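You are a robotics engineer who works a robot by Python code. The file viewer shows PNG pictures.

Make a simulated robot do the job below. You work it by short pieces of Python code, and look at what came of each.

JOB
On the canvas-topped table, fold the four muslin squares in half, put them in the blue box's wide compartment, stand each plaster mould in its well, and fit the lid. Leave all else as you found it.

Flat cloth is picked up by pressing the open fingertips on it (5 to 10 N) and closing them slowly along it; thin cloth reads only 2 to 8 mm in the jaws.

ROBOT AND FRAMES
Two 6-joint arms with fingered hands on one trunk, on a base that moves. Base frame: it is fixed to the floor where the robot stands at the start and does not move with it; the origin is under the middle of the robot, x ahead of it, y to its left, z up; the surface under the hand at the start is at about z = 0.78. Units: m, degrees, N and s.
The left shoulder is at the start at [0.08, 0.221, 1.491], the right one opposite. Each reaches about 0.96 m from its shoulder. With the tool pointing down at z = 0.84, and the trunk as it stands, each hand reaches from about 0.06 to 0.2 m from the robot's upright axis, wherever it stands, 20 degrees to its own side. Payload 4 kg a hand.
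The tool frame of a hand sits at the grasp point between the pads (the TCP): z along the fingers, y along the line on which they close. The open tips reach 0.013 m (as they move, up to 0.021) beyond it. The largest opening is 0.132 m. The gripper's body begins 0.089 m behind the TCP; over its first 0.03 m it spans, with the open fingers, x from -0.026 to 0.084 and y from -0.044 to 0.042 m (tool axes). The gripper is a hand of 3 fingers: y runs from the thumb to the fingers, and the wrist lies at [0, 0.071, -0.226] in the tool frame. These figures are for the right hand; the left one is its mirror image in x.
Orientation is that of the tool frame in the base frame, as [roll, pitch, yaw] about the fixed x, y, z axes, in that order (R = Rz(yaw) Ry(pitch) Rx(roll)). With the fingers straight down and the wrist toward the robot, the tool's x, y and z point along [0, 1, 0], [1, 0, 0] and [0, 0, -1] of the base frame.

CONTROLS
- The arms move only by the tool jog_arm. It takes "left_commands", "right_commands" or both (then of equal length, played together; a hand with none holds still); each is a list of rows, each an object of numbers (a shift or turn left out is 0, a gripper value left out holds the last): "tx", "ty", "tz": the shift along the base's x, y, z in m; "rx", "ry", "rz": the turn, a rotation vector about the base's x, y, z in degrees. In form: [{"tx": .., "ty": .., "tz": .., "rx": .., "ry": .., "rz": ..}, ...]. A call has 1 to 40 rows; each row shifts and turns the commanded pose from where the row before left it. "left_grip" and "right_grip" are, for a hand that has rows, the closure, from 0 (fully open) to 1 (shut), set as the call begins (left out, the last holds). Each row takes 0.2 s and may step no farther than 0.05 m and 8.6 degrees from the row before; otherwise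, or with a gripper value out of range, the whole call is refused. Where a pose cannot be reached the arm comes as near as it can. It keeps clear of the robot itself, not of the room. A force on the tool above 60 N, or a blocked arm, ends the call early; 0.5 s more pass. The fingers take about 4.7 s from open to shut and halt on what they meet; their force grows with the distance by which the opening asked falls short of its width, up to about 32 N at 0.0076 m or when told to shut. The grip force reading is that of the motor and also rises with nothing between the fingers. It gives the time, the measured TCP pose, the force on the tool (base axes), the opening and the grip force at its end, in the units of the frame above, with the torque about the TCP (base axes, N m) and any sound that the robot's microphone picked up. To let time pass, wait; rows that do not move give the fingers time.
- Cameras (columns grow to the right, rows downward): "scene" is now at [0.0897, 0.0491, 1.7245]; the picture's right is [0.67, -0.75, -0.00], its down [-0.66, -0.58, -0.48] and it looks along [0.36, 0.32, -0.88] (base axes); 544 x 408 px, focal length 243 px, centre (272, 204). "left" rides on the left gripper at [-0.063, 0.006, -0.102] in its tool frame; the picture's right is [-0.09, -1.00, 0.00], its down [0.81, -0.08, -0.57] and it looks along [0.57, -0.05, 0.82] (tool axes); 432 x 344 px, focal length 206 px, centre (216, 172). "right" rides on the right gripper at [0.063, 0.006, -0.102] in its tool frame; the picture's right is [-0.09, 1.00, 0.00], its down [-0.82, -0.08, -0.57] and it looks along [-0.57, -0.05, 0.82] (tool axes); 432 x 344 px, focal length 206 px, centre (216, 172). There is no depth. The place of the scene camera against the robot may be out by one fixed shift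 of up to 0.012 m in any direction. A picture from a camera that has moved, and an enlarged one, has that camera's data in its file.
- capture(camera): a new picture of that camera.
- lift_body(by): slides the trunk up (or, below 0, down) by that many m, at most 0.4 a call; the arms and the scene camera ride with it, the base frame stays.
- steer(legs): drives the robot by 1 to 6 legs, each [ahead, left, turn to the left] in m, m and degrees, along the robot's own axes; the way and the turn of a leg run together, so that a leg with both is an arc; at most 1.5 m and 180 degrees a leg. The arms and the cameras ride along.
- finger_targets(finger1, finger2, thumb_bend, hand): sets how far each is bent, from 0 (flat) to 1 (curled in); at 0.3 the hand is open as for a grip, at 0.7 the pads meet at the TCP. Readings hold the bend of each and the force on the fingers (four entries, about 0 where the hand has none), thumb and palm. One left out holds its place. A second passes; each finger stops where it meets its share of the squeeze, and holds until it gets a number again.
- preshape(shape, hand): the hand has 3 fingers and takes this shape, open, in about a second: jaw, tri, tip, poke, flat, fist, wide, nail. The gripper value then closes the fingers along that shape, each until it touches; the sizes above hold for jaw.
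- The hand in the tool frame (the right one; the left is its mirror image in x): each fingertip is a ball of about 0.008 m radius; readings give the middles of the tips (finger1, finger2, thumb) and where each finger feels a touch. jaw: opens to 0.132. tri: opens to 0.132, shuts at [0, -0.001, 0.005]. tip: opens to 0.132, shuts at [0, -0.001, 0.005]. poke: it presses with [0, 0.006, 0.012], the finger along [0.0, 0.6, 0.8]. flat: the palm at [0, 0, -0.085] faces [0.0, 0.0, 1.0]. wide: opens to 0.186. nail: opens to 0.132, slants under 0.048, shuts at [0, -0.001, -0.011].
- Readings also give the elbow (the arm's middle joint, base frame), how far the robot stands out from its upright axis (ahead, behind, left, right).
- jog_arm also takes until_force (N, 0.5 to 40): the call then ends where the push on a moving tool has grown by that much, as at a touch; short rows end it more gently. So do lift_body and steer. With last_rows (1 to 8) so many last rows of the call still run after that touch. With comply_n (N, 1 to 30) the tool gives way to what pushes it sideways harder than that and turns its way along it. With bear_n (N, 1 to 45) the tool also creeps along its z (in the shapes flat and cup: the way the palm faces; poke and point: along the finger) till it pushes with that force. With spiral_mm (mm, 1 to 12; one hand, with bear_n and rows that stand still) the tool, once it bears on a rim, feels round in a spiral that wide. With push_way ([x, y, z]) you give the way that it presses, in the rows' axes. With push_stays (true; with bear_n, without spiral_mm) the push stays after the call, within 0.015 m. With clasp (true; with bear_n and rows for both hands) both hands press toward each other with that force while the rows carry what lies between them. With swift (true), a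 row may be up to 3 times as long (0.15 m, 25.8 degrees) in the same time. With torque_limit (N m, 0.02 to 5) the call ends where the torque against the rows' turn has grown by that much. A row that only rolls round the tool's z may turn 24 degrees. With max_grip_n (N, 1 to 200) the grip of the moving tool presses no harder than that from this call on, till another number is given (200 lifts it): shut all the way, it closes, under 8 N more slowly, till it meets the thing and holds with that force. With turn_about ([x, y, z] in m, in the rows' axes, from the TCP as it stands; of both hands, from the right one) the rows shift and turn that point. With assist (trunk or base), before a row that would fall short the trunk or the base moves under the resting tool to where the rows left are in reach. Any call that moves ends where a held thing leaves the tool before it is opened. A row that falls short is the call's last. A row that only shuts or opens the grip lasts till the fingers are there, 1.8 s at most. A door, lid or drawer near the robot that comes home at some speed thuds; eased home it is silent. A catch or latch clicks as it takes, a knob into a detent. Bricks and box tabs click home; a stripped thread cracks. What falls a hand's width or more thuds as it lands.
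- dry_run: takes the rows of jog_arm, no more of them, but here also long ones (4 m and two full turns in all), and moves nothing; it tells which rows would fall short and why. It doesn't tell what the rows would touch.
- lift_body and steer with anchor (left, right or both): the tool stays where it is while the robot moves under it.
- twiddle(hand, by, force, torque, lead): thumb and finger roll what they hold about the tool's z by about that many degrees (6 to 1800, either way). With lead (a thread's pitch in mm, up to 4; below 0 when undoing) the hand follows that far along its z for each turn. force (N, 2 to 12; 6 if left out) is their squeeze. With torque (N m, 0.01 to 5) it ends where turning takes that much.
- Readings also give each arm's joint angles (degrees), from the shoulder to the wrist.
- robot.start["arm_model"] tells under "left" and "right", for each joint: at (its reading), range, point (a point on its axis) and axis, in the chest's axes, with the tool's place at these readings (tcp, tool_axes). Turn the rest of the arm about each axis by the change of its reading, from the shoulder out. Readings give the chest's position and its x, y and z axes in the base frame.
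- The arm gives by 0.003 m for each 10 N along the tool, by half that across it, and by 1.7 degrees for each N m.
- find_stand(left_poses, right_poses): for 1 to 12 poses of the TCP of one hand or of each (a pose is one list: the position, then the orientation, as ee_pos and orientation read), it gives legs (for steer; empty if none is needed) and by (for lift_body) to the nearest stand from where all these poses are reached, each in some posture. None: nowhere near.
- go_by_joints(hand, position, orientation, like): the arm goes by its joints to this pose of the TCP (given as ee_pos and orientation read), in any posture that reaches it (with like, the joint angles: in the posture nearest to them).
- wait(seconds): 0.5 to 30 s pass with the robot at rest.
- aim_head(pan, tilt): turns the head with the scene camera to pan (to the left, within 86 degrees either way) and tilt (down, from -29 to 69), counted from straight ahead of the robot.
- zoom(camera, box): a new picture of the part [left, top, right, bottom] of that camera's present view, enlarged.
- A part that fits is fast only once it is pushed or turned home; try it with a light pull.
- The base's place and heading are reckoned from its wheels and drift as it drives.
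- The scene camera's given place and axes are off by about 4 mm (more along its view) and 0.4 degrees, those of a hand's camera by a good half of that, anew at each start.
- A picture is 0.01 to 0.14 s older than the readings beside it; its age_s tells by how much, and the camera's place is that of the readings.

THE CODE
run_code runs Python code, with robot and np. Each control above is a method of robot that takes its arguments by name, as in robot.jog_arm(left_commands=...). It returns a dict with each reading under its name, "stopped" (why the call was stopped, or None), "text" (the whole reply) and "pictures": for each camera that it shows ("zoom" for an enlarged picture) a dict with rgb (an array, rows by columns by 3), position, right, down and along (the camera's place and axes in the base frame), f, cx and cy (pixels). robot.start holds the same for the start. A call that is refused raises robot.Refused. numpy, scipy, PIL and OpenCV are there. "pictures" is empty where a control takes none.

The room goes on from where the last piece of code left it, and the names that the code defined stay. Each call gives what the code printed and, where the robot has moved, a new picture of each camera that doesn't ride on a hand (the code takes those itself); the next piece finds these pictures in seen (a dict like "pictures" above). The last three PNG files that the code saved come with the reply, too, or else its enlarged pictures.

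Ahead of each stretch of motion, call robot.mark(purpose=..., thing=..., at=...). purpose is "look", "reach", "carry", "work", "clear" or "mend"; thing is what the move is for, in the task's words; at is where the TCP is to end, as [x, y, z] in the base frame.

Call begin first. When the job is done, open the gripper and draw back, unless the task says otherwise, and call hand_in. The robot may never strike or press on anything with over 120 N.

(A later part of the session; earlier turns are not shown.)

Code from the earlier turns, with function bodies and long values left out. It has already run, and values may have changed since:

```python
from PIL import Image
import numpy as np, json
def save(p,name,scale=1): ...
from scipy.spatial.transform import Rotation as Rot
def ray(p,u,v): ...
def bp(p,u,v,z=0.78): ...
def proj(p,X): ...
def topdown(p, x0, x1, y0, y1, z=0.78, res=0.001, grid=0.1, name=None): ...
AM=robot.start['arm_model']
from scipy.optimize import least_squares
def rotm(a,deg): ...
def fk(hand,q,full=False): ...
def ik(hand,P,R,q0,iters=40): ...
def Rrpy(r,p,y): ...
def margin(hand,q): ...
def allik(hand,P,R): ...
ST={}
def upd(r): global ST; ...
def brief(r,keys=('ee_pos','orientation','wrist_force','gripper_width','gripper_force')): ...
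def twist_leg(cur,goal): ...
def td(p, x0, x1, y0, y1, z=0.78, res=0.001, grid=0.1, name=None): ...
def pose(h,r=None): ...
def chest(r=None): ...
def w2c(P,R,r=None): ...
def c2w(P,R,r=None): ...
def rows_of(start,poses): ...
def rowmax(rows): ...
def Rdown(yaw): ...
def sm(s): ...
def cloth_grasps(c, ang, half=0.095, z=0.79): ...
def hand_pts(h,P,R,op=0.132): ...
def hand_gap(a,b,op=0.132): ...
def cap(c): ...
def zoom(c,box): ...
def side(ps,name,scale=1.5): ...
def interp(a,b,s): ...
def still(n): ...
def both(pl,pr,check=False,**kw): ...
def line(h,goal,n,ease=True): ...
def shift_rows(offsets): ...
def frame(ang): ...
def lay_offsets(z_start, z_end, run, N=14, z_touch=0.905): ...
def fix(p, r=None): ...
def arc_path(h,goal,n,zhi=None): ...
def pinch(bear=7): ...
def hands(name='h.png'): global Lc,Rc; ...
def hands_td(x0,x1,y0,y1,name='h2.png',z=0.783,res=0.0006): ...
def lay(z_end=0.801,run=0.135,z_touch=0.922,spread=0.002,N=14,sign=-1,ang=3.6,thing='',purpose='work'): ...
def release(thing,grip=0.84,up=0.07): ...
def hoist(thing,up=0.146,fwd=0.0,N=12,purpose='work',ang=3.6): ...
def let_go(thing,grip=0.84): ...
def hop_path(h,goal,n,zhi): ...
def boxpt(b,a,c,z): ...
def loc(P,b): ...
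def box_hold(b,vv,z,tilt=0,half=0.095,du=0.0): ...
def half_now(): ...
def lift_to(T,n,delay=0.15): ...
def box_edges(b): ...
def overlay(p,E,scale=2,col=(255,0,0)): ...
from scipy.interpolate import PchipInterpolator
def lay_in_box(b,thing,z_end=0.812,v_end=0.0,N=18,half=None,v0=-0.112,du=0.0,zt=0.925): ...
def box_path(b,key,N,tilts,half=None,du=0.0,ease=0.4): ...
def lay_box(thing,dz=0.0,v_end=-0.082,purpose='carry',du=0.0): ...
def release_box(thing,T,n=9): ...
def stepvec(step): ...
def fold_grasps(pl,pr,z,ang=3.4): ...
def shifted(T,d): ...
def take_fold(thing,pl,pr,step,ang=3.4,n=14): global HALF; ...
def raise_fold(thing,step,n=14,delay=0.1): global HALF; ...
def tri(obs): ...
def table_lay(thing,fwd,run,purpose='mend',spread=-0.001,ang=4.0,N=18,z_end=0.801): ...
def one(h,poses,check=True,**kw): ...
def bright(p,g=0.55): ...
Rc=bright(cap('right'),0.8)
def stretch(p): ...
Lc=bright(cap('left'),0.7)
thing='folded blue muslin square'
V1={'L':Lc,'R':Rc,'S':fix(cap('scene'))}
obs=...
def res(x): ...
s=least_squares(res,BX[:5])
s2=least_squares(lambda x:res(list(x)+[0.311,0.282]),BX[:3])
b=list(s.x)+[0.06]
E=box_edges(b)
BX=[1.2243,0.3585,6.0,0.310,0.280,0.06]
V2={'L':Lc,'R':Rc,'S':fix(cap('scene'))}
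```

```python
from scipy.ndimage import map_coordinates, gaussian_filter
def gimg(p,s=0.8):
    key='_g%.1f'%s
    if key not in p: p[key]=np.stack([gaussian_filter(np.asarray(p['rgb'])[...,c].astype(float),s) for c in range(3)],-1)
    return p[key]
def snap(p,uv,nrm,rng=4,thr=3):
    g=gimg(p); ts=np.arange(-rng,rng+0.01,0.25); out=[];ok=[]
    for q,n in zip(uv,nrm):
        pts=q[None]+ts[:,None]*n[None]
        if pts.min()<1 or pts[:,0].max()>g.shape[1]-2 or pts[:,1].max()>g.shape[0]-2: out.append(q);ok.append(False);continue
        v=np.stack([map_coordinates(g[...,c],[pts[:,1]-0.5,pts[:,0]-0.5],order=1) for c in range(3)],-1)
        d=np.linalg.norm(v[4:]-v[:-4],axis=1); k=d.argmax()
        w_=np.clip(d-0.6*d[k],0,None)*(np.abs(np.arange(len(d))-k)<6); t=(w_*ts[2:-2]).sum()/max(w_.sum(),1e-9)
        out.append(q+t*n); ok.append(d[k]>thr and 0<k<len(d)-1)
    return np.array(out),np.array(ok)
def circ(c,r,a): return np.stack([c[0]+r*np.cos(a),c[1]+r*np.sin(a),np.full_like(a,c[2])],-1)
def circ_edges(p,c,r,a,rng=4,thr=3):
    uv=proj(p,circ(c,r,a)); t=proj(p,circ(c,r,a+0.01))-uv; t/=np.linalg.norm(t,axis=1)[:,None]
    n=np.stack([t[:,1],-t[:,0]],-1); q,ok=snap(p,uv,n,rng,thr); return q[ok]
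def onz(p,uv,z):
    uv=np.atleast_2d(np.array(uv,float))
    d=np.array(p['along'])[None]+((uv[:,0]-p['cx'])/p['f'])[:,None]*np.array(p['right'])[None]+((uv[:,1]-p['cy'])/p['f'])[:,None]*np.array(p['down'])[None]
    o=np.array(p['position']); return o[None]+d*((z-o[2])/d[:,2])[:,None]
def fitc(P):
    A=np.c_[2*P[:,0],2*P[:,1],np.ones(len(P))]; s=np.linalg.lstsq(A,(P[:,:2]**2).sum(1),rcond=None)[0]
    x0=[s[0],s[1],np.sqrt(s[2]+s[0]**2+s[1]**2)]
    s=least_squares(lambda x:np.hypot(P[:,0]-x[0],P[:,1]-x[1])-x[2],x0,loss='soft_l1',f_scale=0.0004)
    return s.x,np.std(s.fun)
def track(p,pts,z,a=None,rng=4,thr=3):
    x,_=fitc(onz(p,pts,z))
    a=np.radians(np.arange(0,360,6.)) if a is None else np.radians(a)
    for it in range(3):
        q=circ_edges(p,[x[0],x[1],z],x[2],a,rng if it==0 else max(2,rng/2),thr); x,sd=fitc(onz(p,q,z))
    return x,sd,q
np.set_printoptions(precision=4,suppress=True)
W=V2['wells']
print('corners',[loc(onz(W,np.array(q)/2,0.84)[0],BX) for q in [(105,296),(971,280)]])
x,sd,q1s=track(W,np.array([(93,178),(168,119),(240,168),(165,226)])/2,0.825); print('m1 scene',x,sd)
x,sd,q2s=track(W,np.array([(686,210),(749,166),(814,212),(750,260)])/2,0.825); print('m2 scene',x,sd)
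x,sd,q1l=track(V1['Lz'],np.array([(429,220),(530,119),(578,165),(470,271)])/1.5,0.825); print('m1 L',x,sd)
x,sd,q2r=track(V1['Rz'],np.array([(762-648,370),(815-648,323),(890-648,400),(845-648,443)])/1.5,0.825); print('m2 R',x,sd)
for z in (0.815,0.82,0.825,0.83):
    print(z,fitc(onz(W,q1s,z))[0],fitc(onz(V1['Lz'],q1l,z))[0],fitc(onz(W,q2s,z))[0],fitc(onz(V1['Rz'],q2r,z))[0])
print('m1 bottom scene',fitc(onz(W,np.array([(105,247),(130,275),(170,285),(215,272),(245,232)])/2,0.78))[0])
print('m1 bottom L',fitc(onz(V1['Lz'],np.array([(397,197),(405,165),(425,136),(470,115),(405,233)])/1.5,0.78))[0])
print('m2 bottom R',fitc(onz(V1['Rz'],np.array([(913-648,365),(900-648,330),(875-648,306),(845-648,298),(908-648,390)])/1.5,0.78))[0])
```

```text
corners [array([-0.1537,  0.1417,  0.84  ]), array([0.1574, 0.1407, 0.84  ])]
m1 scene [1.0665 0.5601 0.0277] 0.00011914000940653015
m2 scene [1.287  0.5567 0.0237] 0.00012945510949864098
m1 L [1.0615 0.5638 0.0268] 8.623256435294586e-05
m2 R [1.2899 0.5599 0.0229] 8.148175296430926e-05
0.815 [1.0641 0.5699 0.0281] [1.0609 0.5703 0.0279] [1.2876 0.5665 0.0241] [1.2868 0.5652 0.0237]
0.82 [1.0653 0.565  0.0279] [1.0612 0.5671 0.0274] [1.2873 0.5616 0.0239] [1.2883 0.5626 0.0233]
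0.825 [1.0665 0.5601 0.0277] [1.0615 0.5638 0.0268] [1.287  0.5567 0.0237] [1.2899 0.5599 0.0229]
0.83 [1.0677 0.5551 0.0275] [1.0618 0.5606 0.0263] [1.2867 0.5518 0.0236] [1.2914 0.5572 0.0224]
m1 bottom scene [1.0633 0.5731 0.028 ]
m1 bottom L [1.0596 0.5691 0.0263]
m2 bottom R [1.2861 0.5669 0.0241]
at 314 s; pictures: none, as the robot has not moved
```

```python
def L3(x,z=0.8): return loc(np.array([x[0],x[1],z]),BX)[:2]
WQ={}
for nm,pts,a in [('W1',[(347,478),(272,418),(200,452),(330,440)],np.arange(-10,150,5.)),
               ('W2',[(414,478),(484,421),(552,474),(440,434)],np.arange(-30,215,5.)),
               ('W3',[(618,474),(675,426),(735,472),(678,519)],np.arange(0,360,5.)),
               ('W4',[(800,470),(846,432),(895,470),(880,443)],np.arange(-5,190,5.))]:
    x,sd,q=track(W,np.array(pts)/2,0.798,a,rng=3,thr=1.5); WQ[nm]=q; print(nm,x,L3(x),round(sd,5),len(q))
x,sd,qw1=track(V1['Lz'],np.array([(75,215),(145,142),(209,205),(175,277)])/1.5,0.798,rng=2.5,thr=1.5); print('W1 L',x,L3(x),sd)
x,sd,qw4=track(V1['Rz'],np.array([(1038-648,215),(1080-648,168),(1133-648,220),(1120-648,250)])/1.5,0.798,rng=2.5,thr=1.); print('W4 R',x,L3(x),sd)
for z in (0.795,0.798,0.801,0.804):
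    print(z,[np.r_[L3(f),f[2]] for f in (fitc(onz(W,WQ['W1'],z))[0],fitc(onz(V1['Lz'],qw1,z))[0],fitc(onz(W,WQ['W4'],z))[0],fitc(onz(V1['Rz'],qw4,z))[0])])
# floor of wells
for z in (0.784,0.786):
    print('floor W3 far edge',z,loc(onz(W,np.array([677,449])/2,z)[0],BX))
print('top W3 far edge',loc(onz(W,np.array([675,426])/2,0.798)[0],BX))
print('block/back wall',[loc(onz(W,np.array([550,377])/2,z)[0],BX) for z in (0.795,0.798,0.801)])
M3=V2['m3']; x,sd,q3=track(M3,np.array([(1013-707,240),(1068-707,188),(1162-707,270),(1108-707,322)])/1.3,0.818); print('m3',x,sd)
print('m3 bottom',fitc(onz(M3,np.array([(961-707,285),(975-707,322),(1005-707,349),(1045-707,364),(975-707,245)])/1.3,0.78))[0])
M4=V2['m4']
print('m4 bottom',fitc(onz(M4,np.array([(287,295),(300,327),(340,346),(380,332),(397,303)])/1.3,0.78))[0])
for z in (0.805,0.81,0.815,0.82): print('m4 top',z,fitc(onz(M4,np.array([(293,240),(315,207),(348,196),(390,213),(408,250)])/1.3,z))[0])
```

```text
W1 [1.1173 0.4377 0.0292] [-0.0982  0.0899] 0.00012 31
W2 [1.1952 0.4456 0.0252] [-0.0198  0.0897] 0.00012 48
W3 [1.2653 0.4528 0.0212] [0.0506 0.0895] 0.00019 71
W4 [1.3273 0.459  0.0173] [0.113  0.0892] 0.00011 39
W1 L [1.115  0.4378 0.0293] [-0.1004  0.0903] 0.00017095703986458988
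W4 R [1.3263 0.4567 0.0161] [0.1117 0.087 ] 0.0003054955185173151
0.795 [array([-0.0984,  0.0924,  0.0293]), array([-0.1   ,  0.0907,  0.0296]), array([0.1136, 0.0916, 0.0173]), array([0.1113, 0.0874, 0.0163])]
0.798 [array([-0.0982,  0.0899,  0.0292]), array([-0.1004,  0.0903,  0.0293]), array([0.113 , 0.0892, 0.0173]), array([0.1117, 0.087 , 0.0161])]
0.801 [array([-0.0979,  0.0875,  0.0291]), array([-0.1009,  0.0899,  0.029 ]), array([0.1124, 0.0868, 0.0172]), array([0.1121, 0.0866, 0.016 ])]
0.804 [array([-0.0977,  0.0851,  0.029 ]), array([-0.1013,  0.0895,  0.0287]), array([0.1118, 0.0844, 0.0171]), array([0.1126, 0.0862, 0.0158])]
floor W3 far edge 0.784 [0.0533 0.112  0.784 ]
floor W3 far edge 0.786 [0.053  0.1103 0.786 ]
top W3 far edge [0.0516 0.1113 0.798 ]
block/back wall [array([0.0068, 0.1385, 0.795 ]), array([0.0066, 0.1359, 0.798 ]), array([0.0065, 0.1333, 0.801 ])]
m3 [1.6735 0.1812 0.0199] 4.5406662693782274e-05
m3 bottom [1.6778 0.1843 0.0206]
m4 bottom [1.2885 0.1444 0.0158]
m4 top 0.805 [1.2889 0.1476 0.0162]
m4 top 0.81 [1.2886 0.1456 0.0161]
m4 top 0.815 [1.2883 0.1435 0.016 ]
m4 top 0.82 [1.288  0.1415 0.0158]
at 314 s; pictures: none, as the robot has not moved
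```

```python
print({k:v for k,v in ST.items() if k not in('text','pictures')})
print('far edge',onz(W,np.array([[10,107],[540,100],[1080,93]])/2,0.78))
# finger joints in tool frame
P,R=pose('right')
def tool_pt(p,uv,xplane,P=P,R=R):
    o,d=ray(p,*uv); o=R.T@(o-P); d=R.T@d; return o+d*(xplane-o[0])/d[0]
for nm,uv,xp in [('f1 dip shut',(1027,200),0.021),('f1 pip shut',(1110,245),0.022),('th pip shut',(828,298),0.011),
                 ('f1 dip .021',(1072,197),0.021),('f1 pip .021',(1158,245),0.022),('th pip .021',(783,305),0.011),('f1 tip .021',(1020,205),0.012)]:
    print(nm,tool_pt(Rc,((uv[0]-648)/1.5,uv[1]/1.5),xp))
Z1=zoom('right',[352,90,432,210]); Z2=zoom('left',[130,250,230,330]); side([Z1,Z2],'b.png',1.5)
```

```text
{'stopped': None, 't': 314.0, 'left_ee_pos': [1.1477, 0.2617, 0.8177], 'left_orientation': [179.9, 0.0, 14.0], 'left_wrist_force': [0.9, 0.4, -1.3], 'left_ft_torque': [0.0, 0.09, -0.02], 'left_gripper_width': 0.0, 'left_gripper_force': 32.3, 'left_shape': 'jaw', 'left_bend': [0.7, 0.71, 0.7], 'left_finger forces': [0.1, 0.1, 0.1, 0.0, 0.0, 0.1], 'left_fingertips': [[-0.0115, 0.009, 0.0044], [0.0119, 0.0049, 0.0057], [0.0002, -0.0032, 0.0037]], 'left_joint angles': [-25.0, 5.9, 0.0, 106.0, -21.9, -78.1, -147.5], 'left_elbow': [1.048, -0.119, 0.952], 'right_ee_pos': [1.3178, 0.2793, 0.8173], 'right_orientation': [-179.8, 0.2, -2.1], 'right_wrist_force': [-0.4, 0.5, 0.4], 'right_ft_torque': [-0.06, -0.01, 0.04], 'right_gripper_width': 0.0, 'right_gripper_force': 32.2, 'right_shape': 'jaw', 'right_bend': [0.72, 0.72, 0.72], 'right_finger forces': [0.1, 0.1, 0.0, 0.1, 0.0, 0.0], 'right_fingertips': [[0.0126, 0.0034, 0.0046], [-0.0118, 0.0033, 0.0052], [0.0001, -0.0059, 0.0031]], 'right_joint angles': [-17.5, 3.3, 0.0, 109.0, -15.7, -75.0, -157.0], 'right_elbow':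 [1.44, -0.101, 0.949], "left joints allow a turn about the tool's z of": [20.0, -70.0], "right joints allow a turn about the tool's z of": [70.0, -10.0], 'trunk travel left (down, up)': [-0.574, 0.266], 'robot x, y, heading': [1.2463, -0.2561, 94.4], 'stands out': [0.58, 0.29, 0.32, 0.31], 'chest position': [1.2479, -0.2507, 1.3209], 'chest axes': [[-0.077, 0.997, -0.002], [-0.997, -0.077, 0.0001], [0.0, 0.002, 1.0]], 'head pan, tilt': [0.0, 60.0]}
far edge [[0.9876 0.6355 0.78  ]
 [1.2027 0.6561 0.78  ]
 [1.4226 0.6771 0.78  ]]
f1 dip shut [ 0.021   0.0192 -0.0131]
f1 pip shut [ 0.022   0.0338 -0.0425]
th pip shut [ 0.011  -0.037  -0.0413]
f1 dip .021 [ 0.021   0.0329 -0.0136]
f1 pip .021 [ 0.022   0.0438 -0.0439]
th pip .021 [ 0.011  -0.0485 -0.0429]
f1 tip .021 [0.012  0.019  0.0022]
at 314 s; pictures: b.png
```

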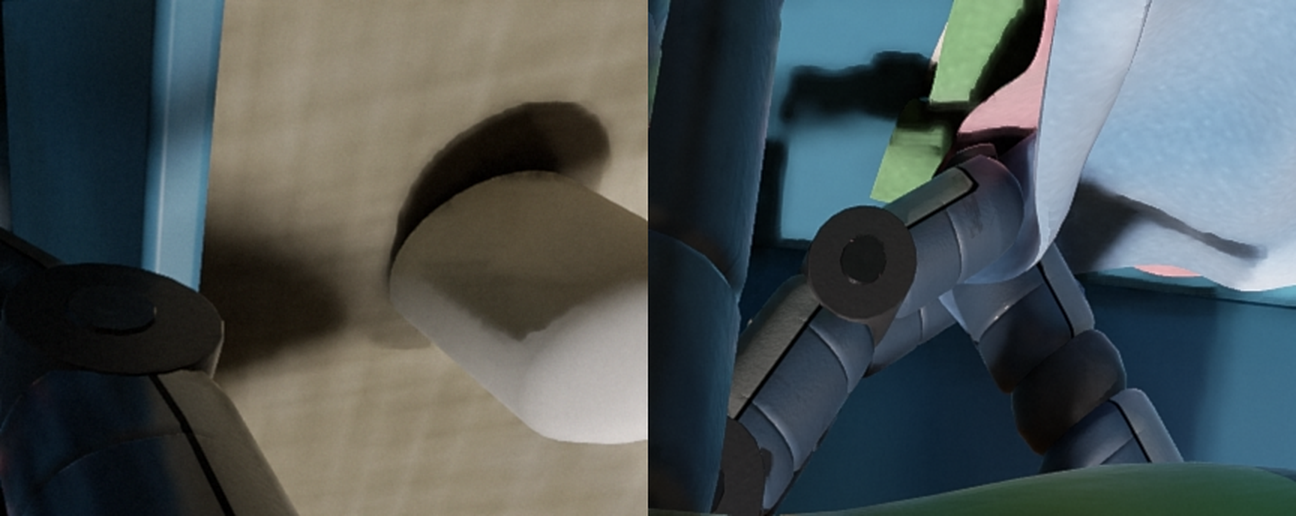

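```python
WELL={1:(-0.1000,0.0888,0.0293),2:(-0.0216,0.0887,0.0252),3:(0.0488,0.0885,0.0212),4:(0.1112,0.0882,0.0173)}
MO={1:(1.0612,0.568,0.0275),2:(1.2872,0.5635,0.0235),3:(1.674,0.182,0.0197),4:(1.2868,0.143,0.0157)}
def wellp(k,z): return boxpt(BX,WELL[k][0],WELL[k][1],z)
print(AM['left']['range'],AM['right']['range'])
def test(h,P,yaw,fwd,lat,dz,tilt=0):
    th=np.radians(ST['robot x, y, heading'][2]); d=np.array([np.cos(th),np.sin(th),0])*fwd+np.array([-np.sin(th),np.cos(th),0])*lat+[0,0,dz]
    Pc,Rc_=w2c(np.array(P)-d,Rdown(yaw))
    q0=np.array(ST[h+'_joint angles']); q0[6]+=abs(yaw-ST[h+'_orientation'][2])
    q,e,er=ik(h,Pc,Rc_,q0,60)
    return q,e,er
TG=[('m1','left',[*MO[1][:2],0.816],40),('m1up','left',[*MO[1][:2],0.90],45),('W1','left',wellp(1,0.82),58),('W1up','left',wellp(1,0.90),58),
    ('m2','right',[*MO[2][:2],0.816],-50),('m2up','right',[*MO[2][:2],0.90],-50),('W2','right',wellp(2,0.82),-50),
    ('m3','right',[*MO[3][:2],0.816],-50),('m3up','right',[*MO[3][:2],0.90],-50),('m4','right',[*MO[4][:2],0.816],-20),('m4up','right',[*MO[4][:2],0.91],-20),
    ('W4','right',wellp(4,0.82),-40),('knob','right',[1.575,0.41,0.82],-30),('knobup','right',[1.575,0.41,0.92],-30),('lid','right',[1.2243,0.3585,0.88],-30),('lidup','right',[1.2243,0.3585,0.93],-30)]
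for fwd,dz in [(0,0),(0.06,0),(0.1,0),(0.04,-0.08),(0.07,-0.06),(0.12,0.04)]:
    print('fwd',fwd,'dz',dz)
    s=''
    for nm,h,P,yaw in TG:
        q,e,er=test(h,P,yaw,fwd,0,dz); s+=' %s:%s'%(nm,('m%.0f/e%.0f'%(margin(h,q),q[3]) if e<0.002 and er<1 else 'X%.3f'%e))
    print(s)
```

```text
[[-107.0, 107.0], [-66.0, 124.0], [0.0, 0.0], [2.0, 147.0], [-164.0, 164.0], [-115.0, 115.0], [-172.0, 172.0]] [[-107.0, 107.0], [-66.0, 124.0], [0.0, 0.0], [2.0, 147.0], [-164.0, 164.0], [-115.0, 115.0], [-172.0, 172.0]]
fwd 0 dz 0
 m1:X0.044 m1up:X0.021 W1:m33/e55 W1up:m23/e66 m2:X0.044 m2up:X0.025 W2:m33/e39 m3:m13/e118 m3up:m9/e127 m4:m25/e122 m4up:m11/e132 W4:m39/e62 knob:m14/e84 knobup:m10/e95 lid:m24/e87 lidup:m18/e91
fwd 0.06 dz 0
 m1:m30/e32 m1up:m41/e48 W1:m25/e74 W1up:m16/e83 m2:m26/e28 m2up:m31/e48 W2:m24/e62 m3:m7/e125 m3up:m4/e135 m4:m19/e128 m4up:m7/e139 W4:m32/e79 knob:m11/e97 knobup:m8/e107 lid:m19/e99 lidup:m13/e103
fwd 0.1 dz 0
 m1:m46/e53 m1up:m34/e64 W1:m22/e83 W1up:m12/e92 m2:m35/e51 m2up:m24/e64 W2:m19/e73 m3:m2/e129 m3up:m0/e139 m4:m16/e131 m4up:m4/e143 W4:m29/e89 knob:m10/e105 knobup:m6/e115 lid:m16/e106 lidup:m9/e110
fwd 0.04 dz -0.08
 m1:m37/e39 m1up:m35/e47 W1:m18/e78 W1up:m10/e84 m2:m34/e36 m2up:m26/e48 W2:m17/e67 m3:m6/e132 m3up:m3/e139 m4:m10/e136 m4up:X0.020 W4:m24/e83 knob:m9/e101 knobup:m6/e108 lid:m11/e101 lidup:m5/e103
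fwd 0.07 dz -0.06
 m1:m43/e51 m1up:m32/e59 W1:m17/e83 W1up:m9/e90 m2:m32/e49 m2up:m22/e59 W2:m16/e73 m3:m4/e134 m3up:m1/e142 m4:m10/e137 m4up:X0.015 W4:m24/e89 knob:m9/e106 knobup:m6/e113 lid:m11/e105 lidup:m5/e108
fwd 0.12 dz 0.04
 m1:m49/e53 m1up:m36/e66 W1:m25/e82 W1up:m15/e92 m2:m38/e51 m2up:m26/e66 W2:m22/e72 m3:m0/e125 m3up:X0.003 m4:m20/e127 m4up:m7/e140 W4:m33/e87 knob:m10/e103 knobup:m7/e115 lid:m19/e105 lidup:m13/e110
at 314 s; pictures: none, as the robot has not moved
```

```python
Zb=fix(zoom('scene',[160,240,440,400])); save(Zb,'a.png',2)
td(V2['S'],0.8,1.8,-0.3,0.4,z=0.0,res=0.0015,grid=0.1,name='b.png')
```

```text
at 314 s; pictures: a.png, b.png
```

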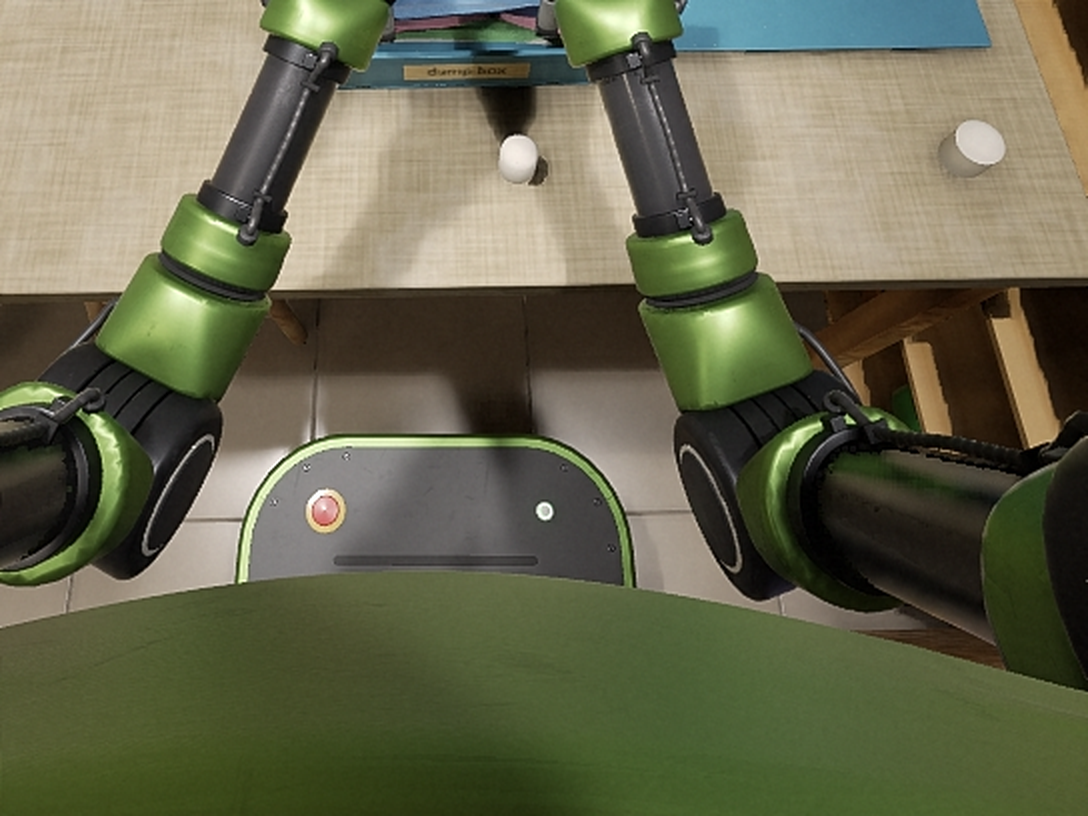

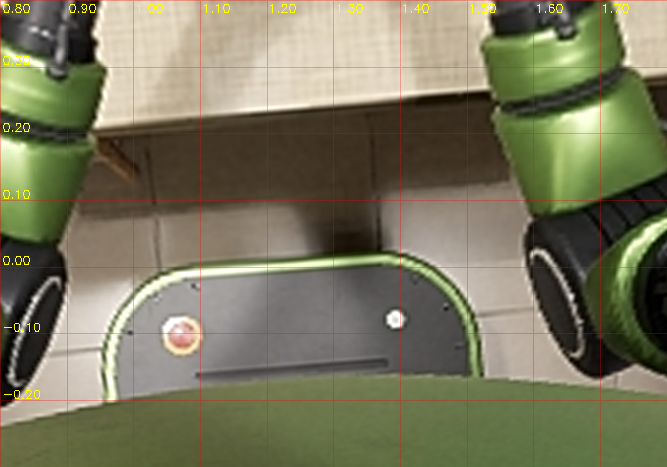

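```python
for fwd in (0,0.07):
    for yaw in (-30,-50,-80):
        for z in (0.816,0.88):
            q,e,er=test('right',[*MO[3][:2],z],yaw,fwd,0,0); print(fwd,yaw,z,np.round(q),round(e,4))
for fwd in (0.07,0.08):
  for nm,h,P,yaw in TG:
    q,e,er=test(h,P,yaw,fwd,0,0); print(fwd,nm,np.round(q),round(e,4))
```

```text
0 -30 0.816 [  37.   -6.    0.  119.    1.  -73. -172.] 0.016
0 -30 0.88 [  37.   -2.    0.  126.    1.  -84. -172.] 0.0156
0 -50 0.816 [  32.   -5.    0.  118.  -15.  -75. -159.] 0.0
0 -50 0.88 [  32.   -1.    0.  125.  -14.  -86. -162.] 0.0
0 -80 0.816 [  28.   -2.    0.  114.  -33.  -88. -129.] 0.0001
0 -80 0.88 [  28.    2.    0.  122.  -33.  -98. -135.] 0.0
0.07 -30 0.816 [  45.  -13.    0.  126.    7.  -73. -172.] 0.0293
0.07 -30 0.88 [  45.   -9.    0.  134.    7.  -85. -172.] 0.0269
0.07 -50 0.816 [  40.  -14.    0.  126.  -10.  -73. -166.] 0.0
0.07 -50 0.88 [  40.  -10.    0.  134.   -9.  -85. -168.] 0.0
0.07 -80 0.816 [  34.  -11.    0.  123.  -30.  -85. -134.] 0.0
0.07 -80 0.88 [  34.   -7.    0.  131.  -30.  -95. -140.] 0.0
0.07 m1 [ -12.   48.    0.   39.  -33.  -62. -123.] 0.0
0.07 m1up [ -13.   48.    0.   52.  -32.  -76. -126.] 0.0
0.07 W1 [ -21.   27.    0.   76.  -38.  -91. -110.] 0.0
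0.07 W1up [ -21.   30.    0.   85.  -39. -100. -117.] 0.0001
0.07 m2 [ -16.   49.    0.   36.  -39.  -74. -102.] 0.0
0.07 m2up [ -16.   48.    0.   53.  -37.  -86. -112.] 0.0001
0.07 W2 [ -29.   34.    0.   65.  -40.  -92. -101.] 0.0
0.07 m3 [  40.  -14.    0.  126.  -10.  -73. -166.] 0.0
0.07 m3up [  40.   -8.    0.  136.   -9.  -89. -169.] 0.0
0.07 m4 [ -45.  -17.    0.  129.  -37.  -94. -119.] 0.0002
0.07 m4up [ -45.  -10.    0.  140.  -40. -109. -131.] 0.0
0.07 W4 [ -15.   23.    0.   82.  -34.  -84. -123.] 0.0
0.07 knob [  15.   11.    0.   99.  -13.  -73. -161.] 0.0
0.07 knobup [  15.   17.    0.  109.  -12.  -88. -164.] 0.0
0.07 lid [ -30.   18.    0.  100.  -36.  -97. -127.] 0.0
0.07 lidup [ -30.   21.    0.  105.  -37. -103. -131.] 0.0
0.08 m1 [ -13.   45.    0.   45.  -32.  -64. -124.] 0.0001
0.08 m1up [ -13.   46.    0.   57.  -32.  -78. -127.] 0.0
0.08 W1 [ -22.   25.    0.   79.  -38.  -92. -110.] 0.0
0.08 W1up [ -22.   28.    0.   88.  -39. -101. -118.] 0.0001
0.08 m2 [ -16.   46.    0.   42.  -39.  -76. -104.] 0.0
0.08 m2up [ -16.   46.    0.   57.  -37.  -88. -113.] 0.0
0.08 W2 [ -29.   32.    0.   68.  -40.  -94. -101.] 0.0
0.08 m3 [  41.  -15.    0.  127.   -9.  -73. -167.] 0.0
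0.08 m3up [  41.   -9.    0.  137.   -8.  -89. -170.] 0.0
0.08 m4 [ -47.  -19.    0.  130.  -38.  -95. -118.] 0.0
0.08 m4up [ -47.  -12.    0.  141.  -40. -109. -129.] 0.0
0.08 W4 [ -16.   22.    0.   84.  -34.  -85. -123.] 0.0
0.08 knob [  15.   10.    0.  101.  -13.  -73. -161.] 0.0
0.08 knobup [  15.   16.    0.  111.  -12.  -88. -165.] 0.0
0.08 lid [ -31.   17.    0.  102.  -36.  -98. -127.] 0.0
0.08 lidup [ -31.   20.    0.  106.  -37. -104. -131.] 0.0
at 314 s; pictures: none, as the robot has not moved
```

```python
def path(start,vias,Rgoal=None,n=None,step=0.028,rot=(0.0,1.0),ease=0.5):
    P0,R0=start; K=np.array([P0]+[np.array(v,float) for v in vias])
    d=np.r_[0,np.cumsum(np.linalg.norm(np.diff(K,axis=0),axis=1))]
    f=PchipInterpolator(d/d[-1],K)
    Rg=R0 if Rgoal is None else Rgoal
    rv=Rot.from_matrix(Rg@R0.T).as_rotvec(); ang=np.degrees(np.linalg.norm(rv))
    if n is None: n=int(max(3,np.ceil(d[-1]/step),np.ceil(ang*1.55/8.2/(rot[1]-rot[0]))))
    out=[]
    for k in range(1,n+1):
        s=k/n
        out.append((f((1-ease)*s+ease*sm(s)),Rot.from_rotvec(rv*sm(np.clip((s-rot[0])/(rot[1]-rot[0]),0,1))).as_matrix()@R0))
    return out
def clo(w): return float(np.clip(1-w/0.132,0,1))
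u,v,w=frame(BX[2])
robot.mark(purpose='clear',thing='folded blue muslin square',at=(pose('right')[0]+[0,0,0.06]).tolist())
rows=shift_rows([v*0.001,v*0.003,v*0.005+w*0.001,v*0.006+w*0.003])
r=upd(robot.jog_arm(left_commands=rows,right_commands=rows,left_grip=0.84,right_grip=0.84)); brief(r)
rows=shift_rows([w*0.008,w*0.020,w*0.034,w*0.047,w*0.056])
r=upd(robot.jog_arm(left_commands=rows,right_commands=rows)); brief(r)
hands('h.png'); hands_td(1.04,1.42,0.18,0.44,'h2.png',z=0.792)
```

```text
t 315.4 stopped None base [1.2463, -0.2561, 94.4] chest [1.2479, -0.2506, 1.3209]
  left ('ee_pos', [1.1473, 0.2674, 0.8201]) ('orientation', [179.8, 0.0, 14.0]) ('wrist_force', [0.5, -0.3, -1.0]) ('gripper_width', 0.0199) ('gripper_force', 0.1) q [-24.6, 6.8, 0.0, 105.3, -21.7, -78.3, -147.9]
  right ('ee_pos', [1.3175, 0.2855, 0.8199]) ('orientation', [-179.9, 0.2, -2.1]) ('wrist_force', [0.0, -0.6, -0.5]) ('gripper_width', 0.022) ('gripper_force', 0.0) q [-17.2, 4.3, 0.0, 108.3, -15.4, -75.3, -157.4]
t 317.1 stopped None base [1.2463, -0.2561, 94.4] chest [1.2479, -0.2505, 1.3209]
  left ('ee_pos', [1.1476, 0.2674, 0.8765]) ('orientation', [179.9, 0.0, 14.0]) ('wrist_force', [1.0, 0.8, -1.6]) ('gripper_width', 0.021) ('gripper_force', 0.0) q [-24.7, 9.8, 0.0, 111.5, -21.2, -86.8, -151.2]
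  right ('ee_pos', [1.3174, 0.2851, 0.876]) ('orientation', [-179.8, 0.2, -2.1]) ('wrist_force', [-0.6, -0.6, -1.2]) ('gripper_width', 0.022) ('gripper_force', 0.1) q [-17.3, 7.3, 0.0, 114.6, -15.0, -84.2, -159.8]
at 317 s; pictures: scene, h.png, h2.png
```

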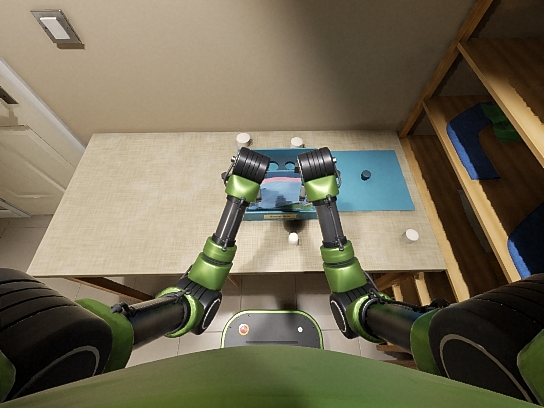

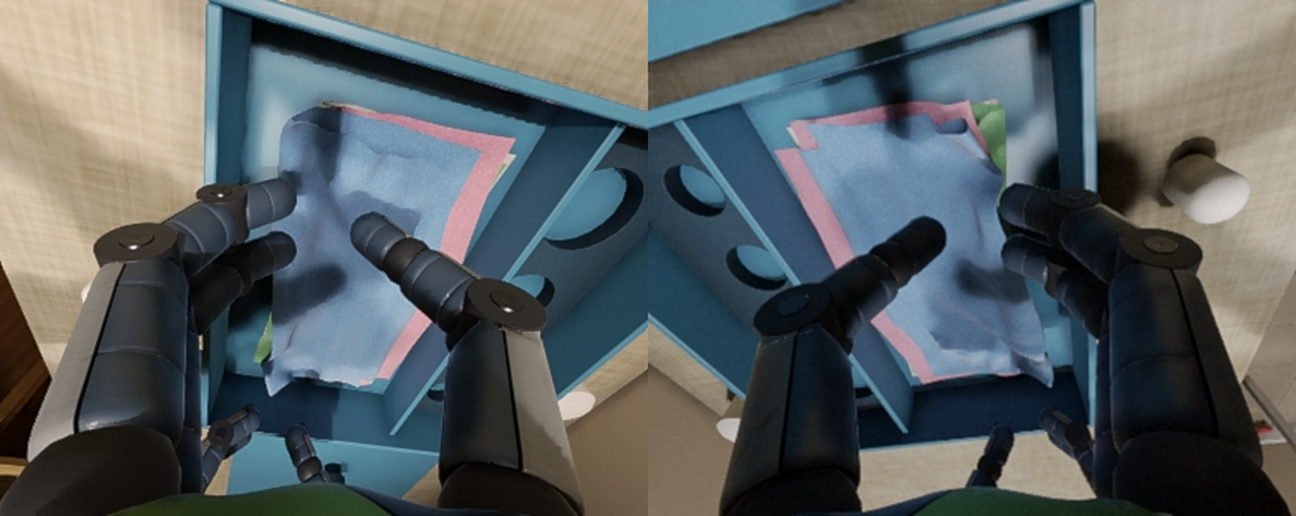

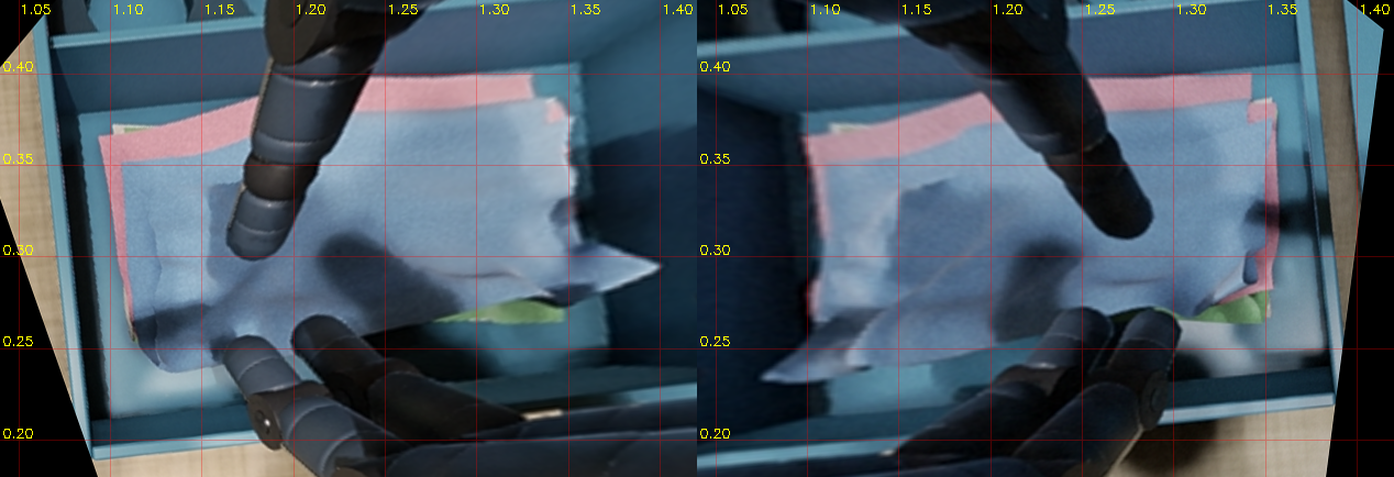

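```python
V3={'L':Lc,'R':Rc}
V3['Lz']=zoom('left',[170,50,360,200]); V3['Rz']=zoom('right',[70,40,260,190])
V3['Sz']=fix(zoom('scene',[240,165,320,225]))
side([V3['Lz'],V3['Rz']],'a.png',1.7); save(V3['Sz'],'b.png',1.6)
print(tri([(Lc,273/1.5,398/1.5),(Rc,(945-648)/1.5,120/1.5)]))
print(tri([(Rc,(1051-648)/1.5,388/1.5),(Lc,290/1.5,120/1.5)]))
V3['m4']=zoom('right',[322,80,422,160]); save(V3['m4'],'c.png',1.5)
```

```text
(array([1.3515, 0.2918, 0.8225]), [0.0015, 0.0015])
(array([1.1211, 0.2404, 0.8209]), [0.0007, 0.0007])
at 317 s; pictures: a.png, b.png, c.png
```

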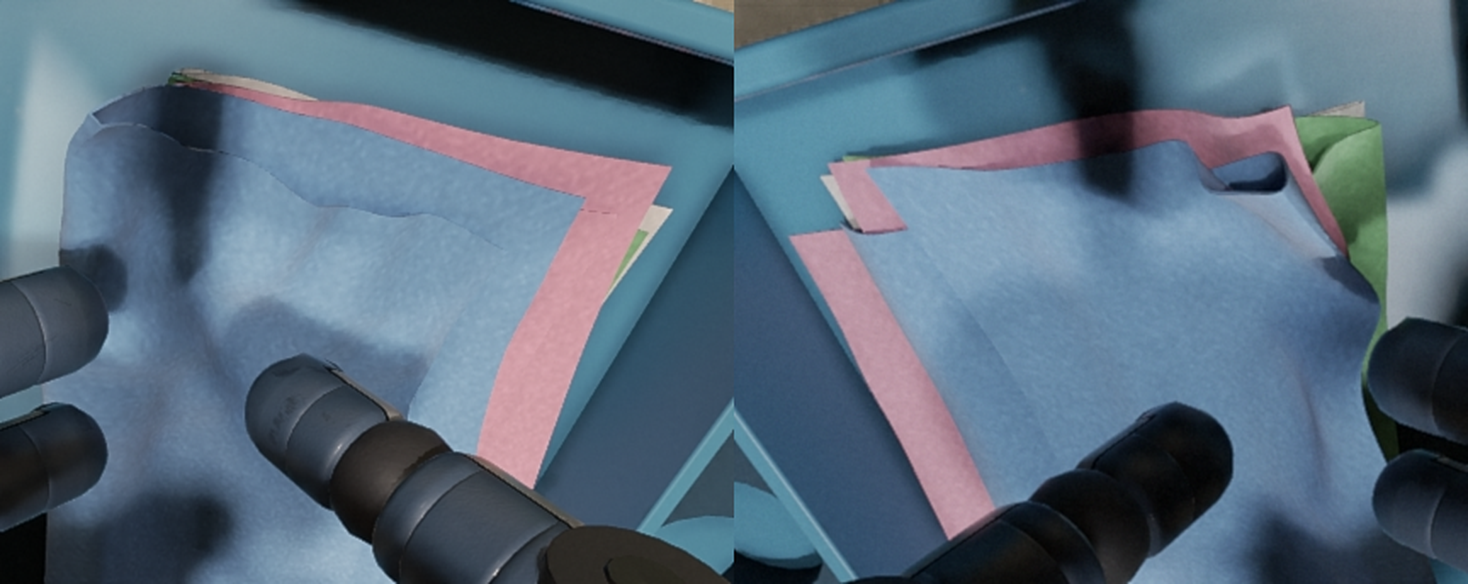

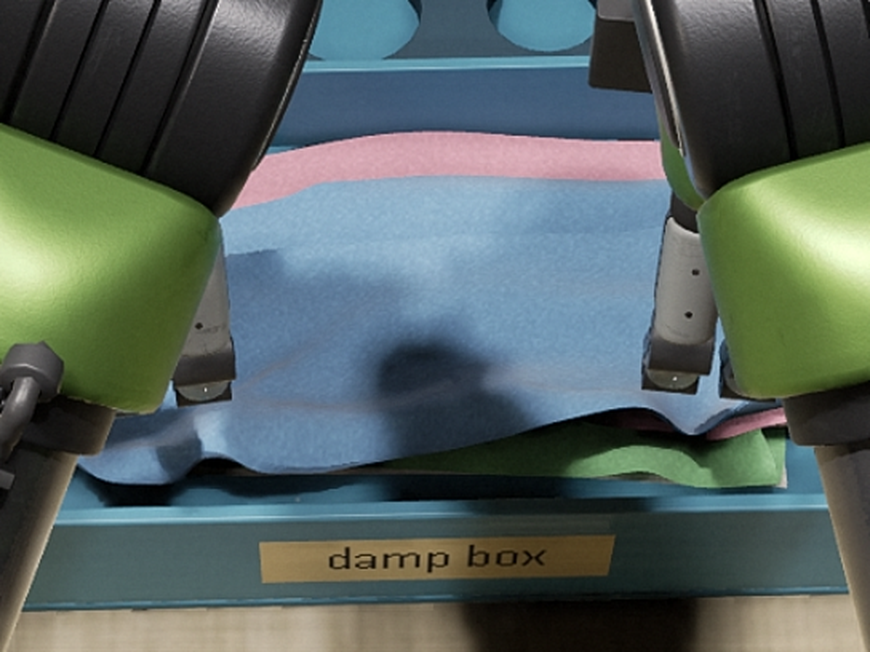

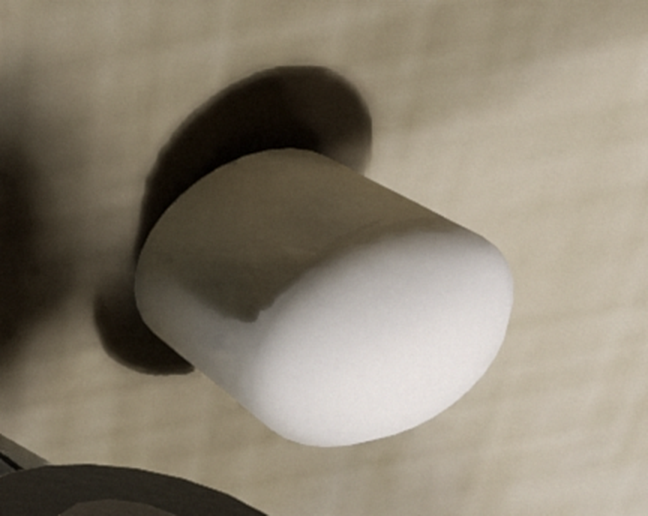

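```python
a=onz(V3['Lz'],np.array([(505,252),(585,197),(670,167)])/1.7,0.793); print([loc(p,BX) for p in a],np.linalg.norm(a[0]-a[1]))
a=onz(V3['Rz'],np.array([(868-734,168),(845-734,230),(905-734,230),(790-734,237)])/1.7,0.793); print([loc(p,BX) for p in a],np.linalg.norm(a[0]-a[1]))
a=onz(V3['Sz'],np.array([(440,177),(440,236),(440,131)])/1.6,0.793); print([loc(p,BX) for p in a])
p=V3['m4']
print('m4 bottom',fitc(onz(p,np.array([(136,285),(150,232),(185,187),(235,157),(280,148),(320,153),(143,318)])/1.5,0.78)))
for z in (0.812,0.816,0.82): print('m4 top',z,fitc(onz(p,np.array([(512,290),(505,258),(495,350),(450,402),(400,431),(335,447),(285,438)])/1.5,z)))
```

```text
[array([-0.1028, -0.0066,  0.793 ]), array([-0.1188,  0.0053,  0.793 ]), array([-0.1292,  0.0203,  0.793 ])] 0.0199303328996833
[array([0.1303, 0.0029, 0.793 ]), array([0.1196, 0.0151, 0.793 ]), array([0.1165, 0.0018, 0.793 ]), array([0.1211, 0.0282, 0.793 ])] 0.016230559491072973
[array([0.0093, 0.0181, 0.793 ]), array([ 0.0082, -0.0068,  0.793 ]), array([0.0102, 0.038 , 0.793 ])]
m4 bottom (array([1.2876, 0.1453, 0.0158]), np.float64(0.0001666634385946912))
m4 top 0.812 (array([1.2866, 0.1446, 0.0158]), np.float64(0.00012758178285496725))
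m4 top 0.816 (array([1.2889, 0.1478, 0.0155]), np.float64(0.00012449681518499233))
m4 top 0.82 (array([1.2911, 0.151 , 0.0151]), np.float64(0.0001214124137546118))
at 317 s; pictures: none, as the robot has not moved
```

```python
MO={1:(1.0612,0.571,0.028),2:(1.286,0.567,0.024),3:(1.675,0.183,0.020),4:(1.2875,0.1450,0.016)}
th=np.radians(ST['robot x, y, heading'][2]); HD=np.array([np.cos(th),np.sin(th),0])
def grasp_pose(k,yaw,z):
    R=Rdown(yaw); r_=MO[k][2]+0.008; off=(r_-np.sqrt(r_**2-0.012**2))/2-0.0005
    return np.array([MO[k][0],MO[k][1],z])-R[:,1]*off,R
G4=grasp_pose(4,-35,0.810)
FWD=0.075
H1=grasp_pose(1,42,0.885); H1=(H1[0]-HD*FWD,H1[1])
n=11
pr=path(pose('right'),[[1.297,0.185,0.880],G4[0]+[0,0.002,0.040]],G4[1],n=n,rot=(0.05,0.95))
pl=path(pose('left'),[[1.10,0.37,0.892],H1[0]],H1[1],n=n,rot=(0.1,1.0))
print(min(hand_gap(a,b,0.08) for a,b in zip(pl,pr)))
robot.mark(purpose='reach',thing='smallest plaster mould',at=G4[0].tolist())
r=both(pl,pr,check=True,left_grip=clo(0.080),right_grip=clo(0.054)); brief(r)
print(r['left_fingertips'],r['right_fingertips'])
hands('h.png')
```

```text
0.031822689745175214
t 319.7 stopped None base [1.2463, -0.2561, 94.4] chest [1.2478, -0.2497, 1.3209]
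  left ('ee_pos', [1.0661, 0.497, 0.884]) ('orientation', [180.0, 0.2, 41.8]) ('wrist_force', [0.5, -0.1, -0.6]) ('gripper_width', 0.08) ('gripper_force', 0.0) q [-12.7, 45.9, 0.0, 54.5, -30.9, -74.4, -128.5]
  right ('ee_pos', [1.2885, 0.148, 0.8499]) ('orientation', [-180.0, -0.1, -34.9]) ('wrist_force', [0.2, -0.2, -0.3]) ('gripper_width', 0.0533) ('gripper_force', 0.0) q [-36.8, -4.7, 0.0, 123.7, -40.0, -103.6, -119.1]
[[-0.012, 0.0477, 0.0055], [0.012, 0.0478, 0.0052], [0.0, -0.0491, 0.0038]] [[0.0117, 0.034, 0.0046], [-0.0118, 0.0351, 0.0044], [0.0007, -0.0359, 0.0044]]
at 320 s; pictures: scene, h.png
```

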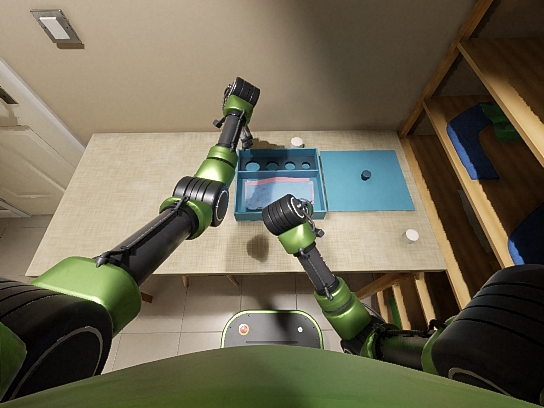

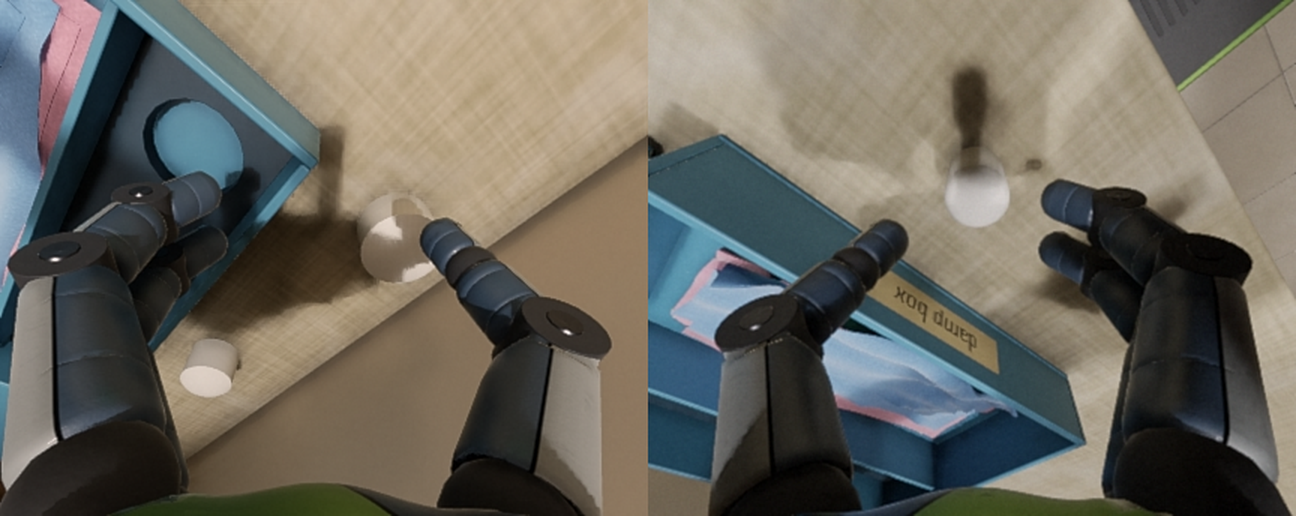

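```python
V4={'L':Lc,'R':Rc}
V4['m4']=zoom('right',[180,85,260,165]); V4['w1']=zoom('left',[50,10,230,160]); V4['m1']=zoom('left',[220,110,320,200]); V4['m2']=zoom('left',[105,210,175,275])
V4['wells']=fix(zoom('scene',[228,122,328,197]))
side([V4['m4'],V4['w1']],'a.png',1.6); side([V4['m1'],V4['m2']],'b.png',1.6); save(V4['wells'],'c.png',2)
P,R=pose('right')
for nm,uv,xp in [('f1 dip',(1118,197),0.021),('f1 pip',(1205,256),0.022),('th pip',(758,318),0.011),('f1 tip',(1062,201),0.012),('th tip',(889,238),0.0)]:
    print(nm,tool_pt(Rc,((uv[0]-648)/1.5,uv[1]/1.5),xp,P,R))
P,R=pose('left')
for nm,uv,xp in [('f1 dip',(140,195),-0.021),('f1 pip',(61,255),-0.022),('th pip',(565,325),-0.011),('f1 tip',(198,195),-0.012),('th tip',(438,238),0.0),('th dip',(470,270),0.0)]:
    print(nm,tool_pt(Lc,((uv[0])/1.5,uv[1]/1.5),xp,P,R))
```

```text
f1 dip [ 0.021   0.0463 -0.0158]
f1 pip [ 0.022   0.0513 -0.0489]
th pip [ 0.011  -0.0528 -0.0468]
f1 tip [0.012  0.0348 0.0031]
th tip [ 0.     -0.0338  0.0069]
f1 dip [-0.021   0.0568 -0.0153]
f1 pip [-0.022   0.057  -0.0486]
th pip [-0.011  -0.0607 -0.0479]
f1 tip [-0.012   0.0483  0.007 ]
th tip [ 0.     -0.0493  0.0104]
th dip [ 0.     -0.0547 -0.0114]
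at 320 s; pictures: a.png, b.png, c.png
```

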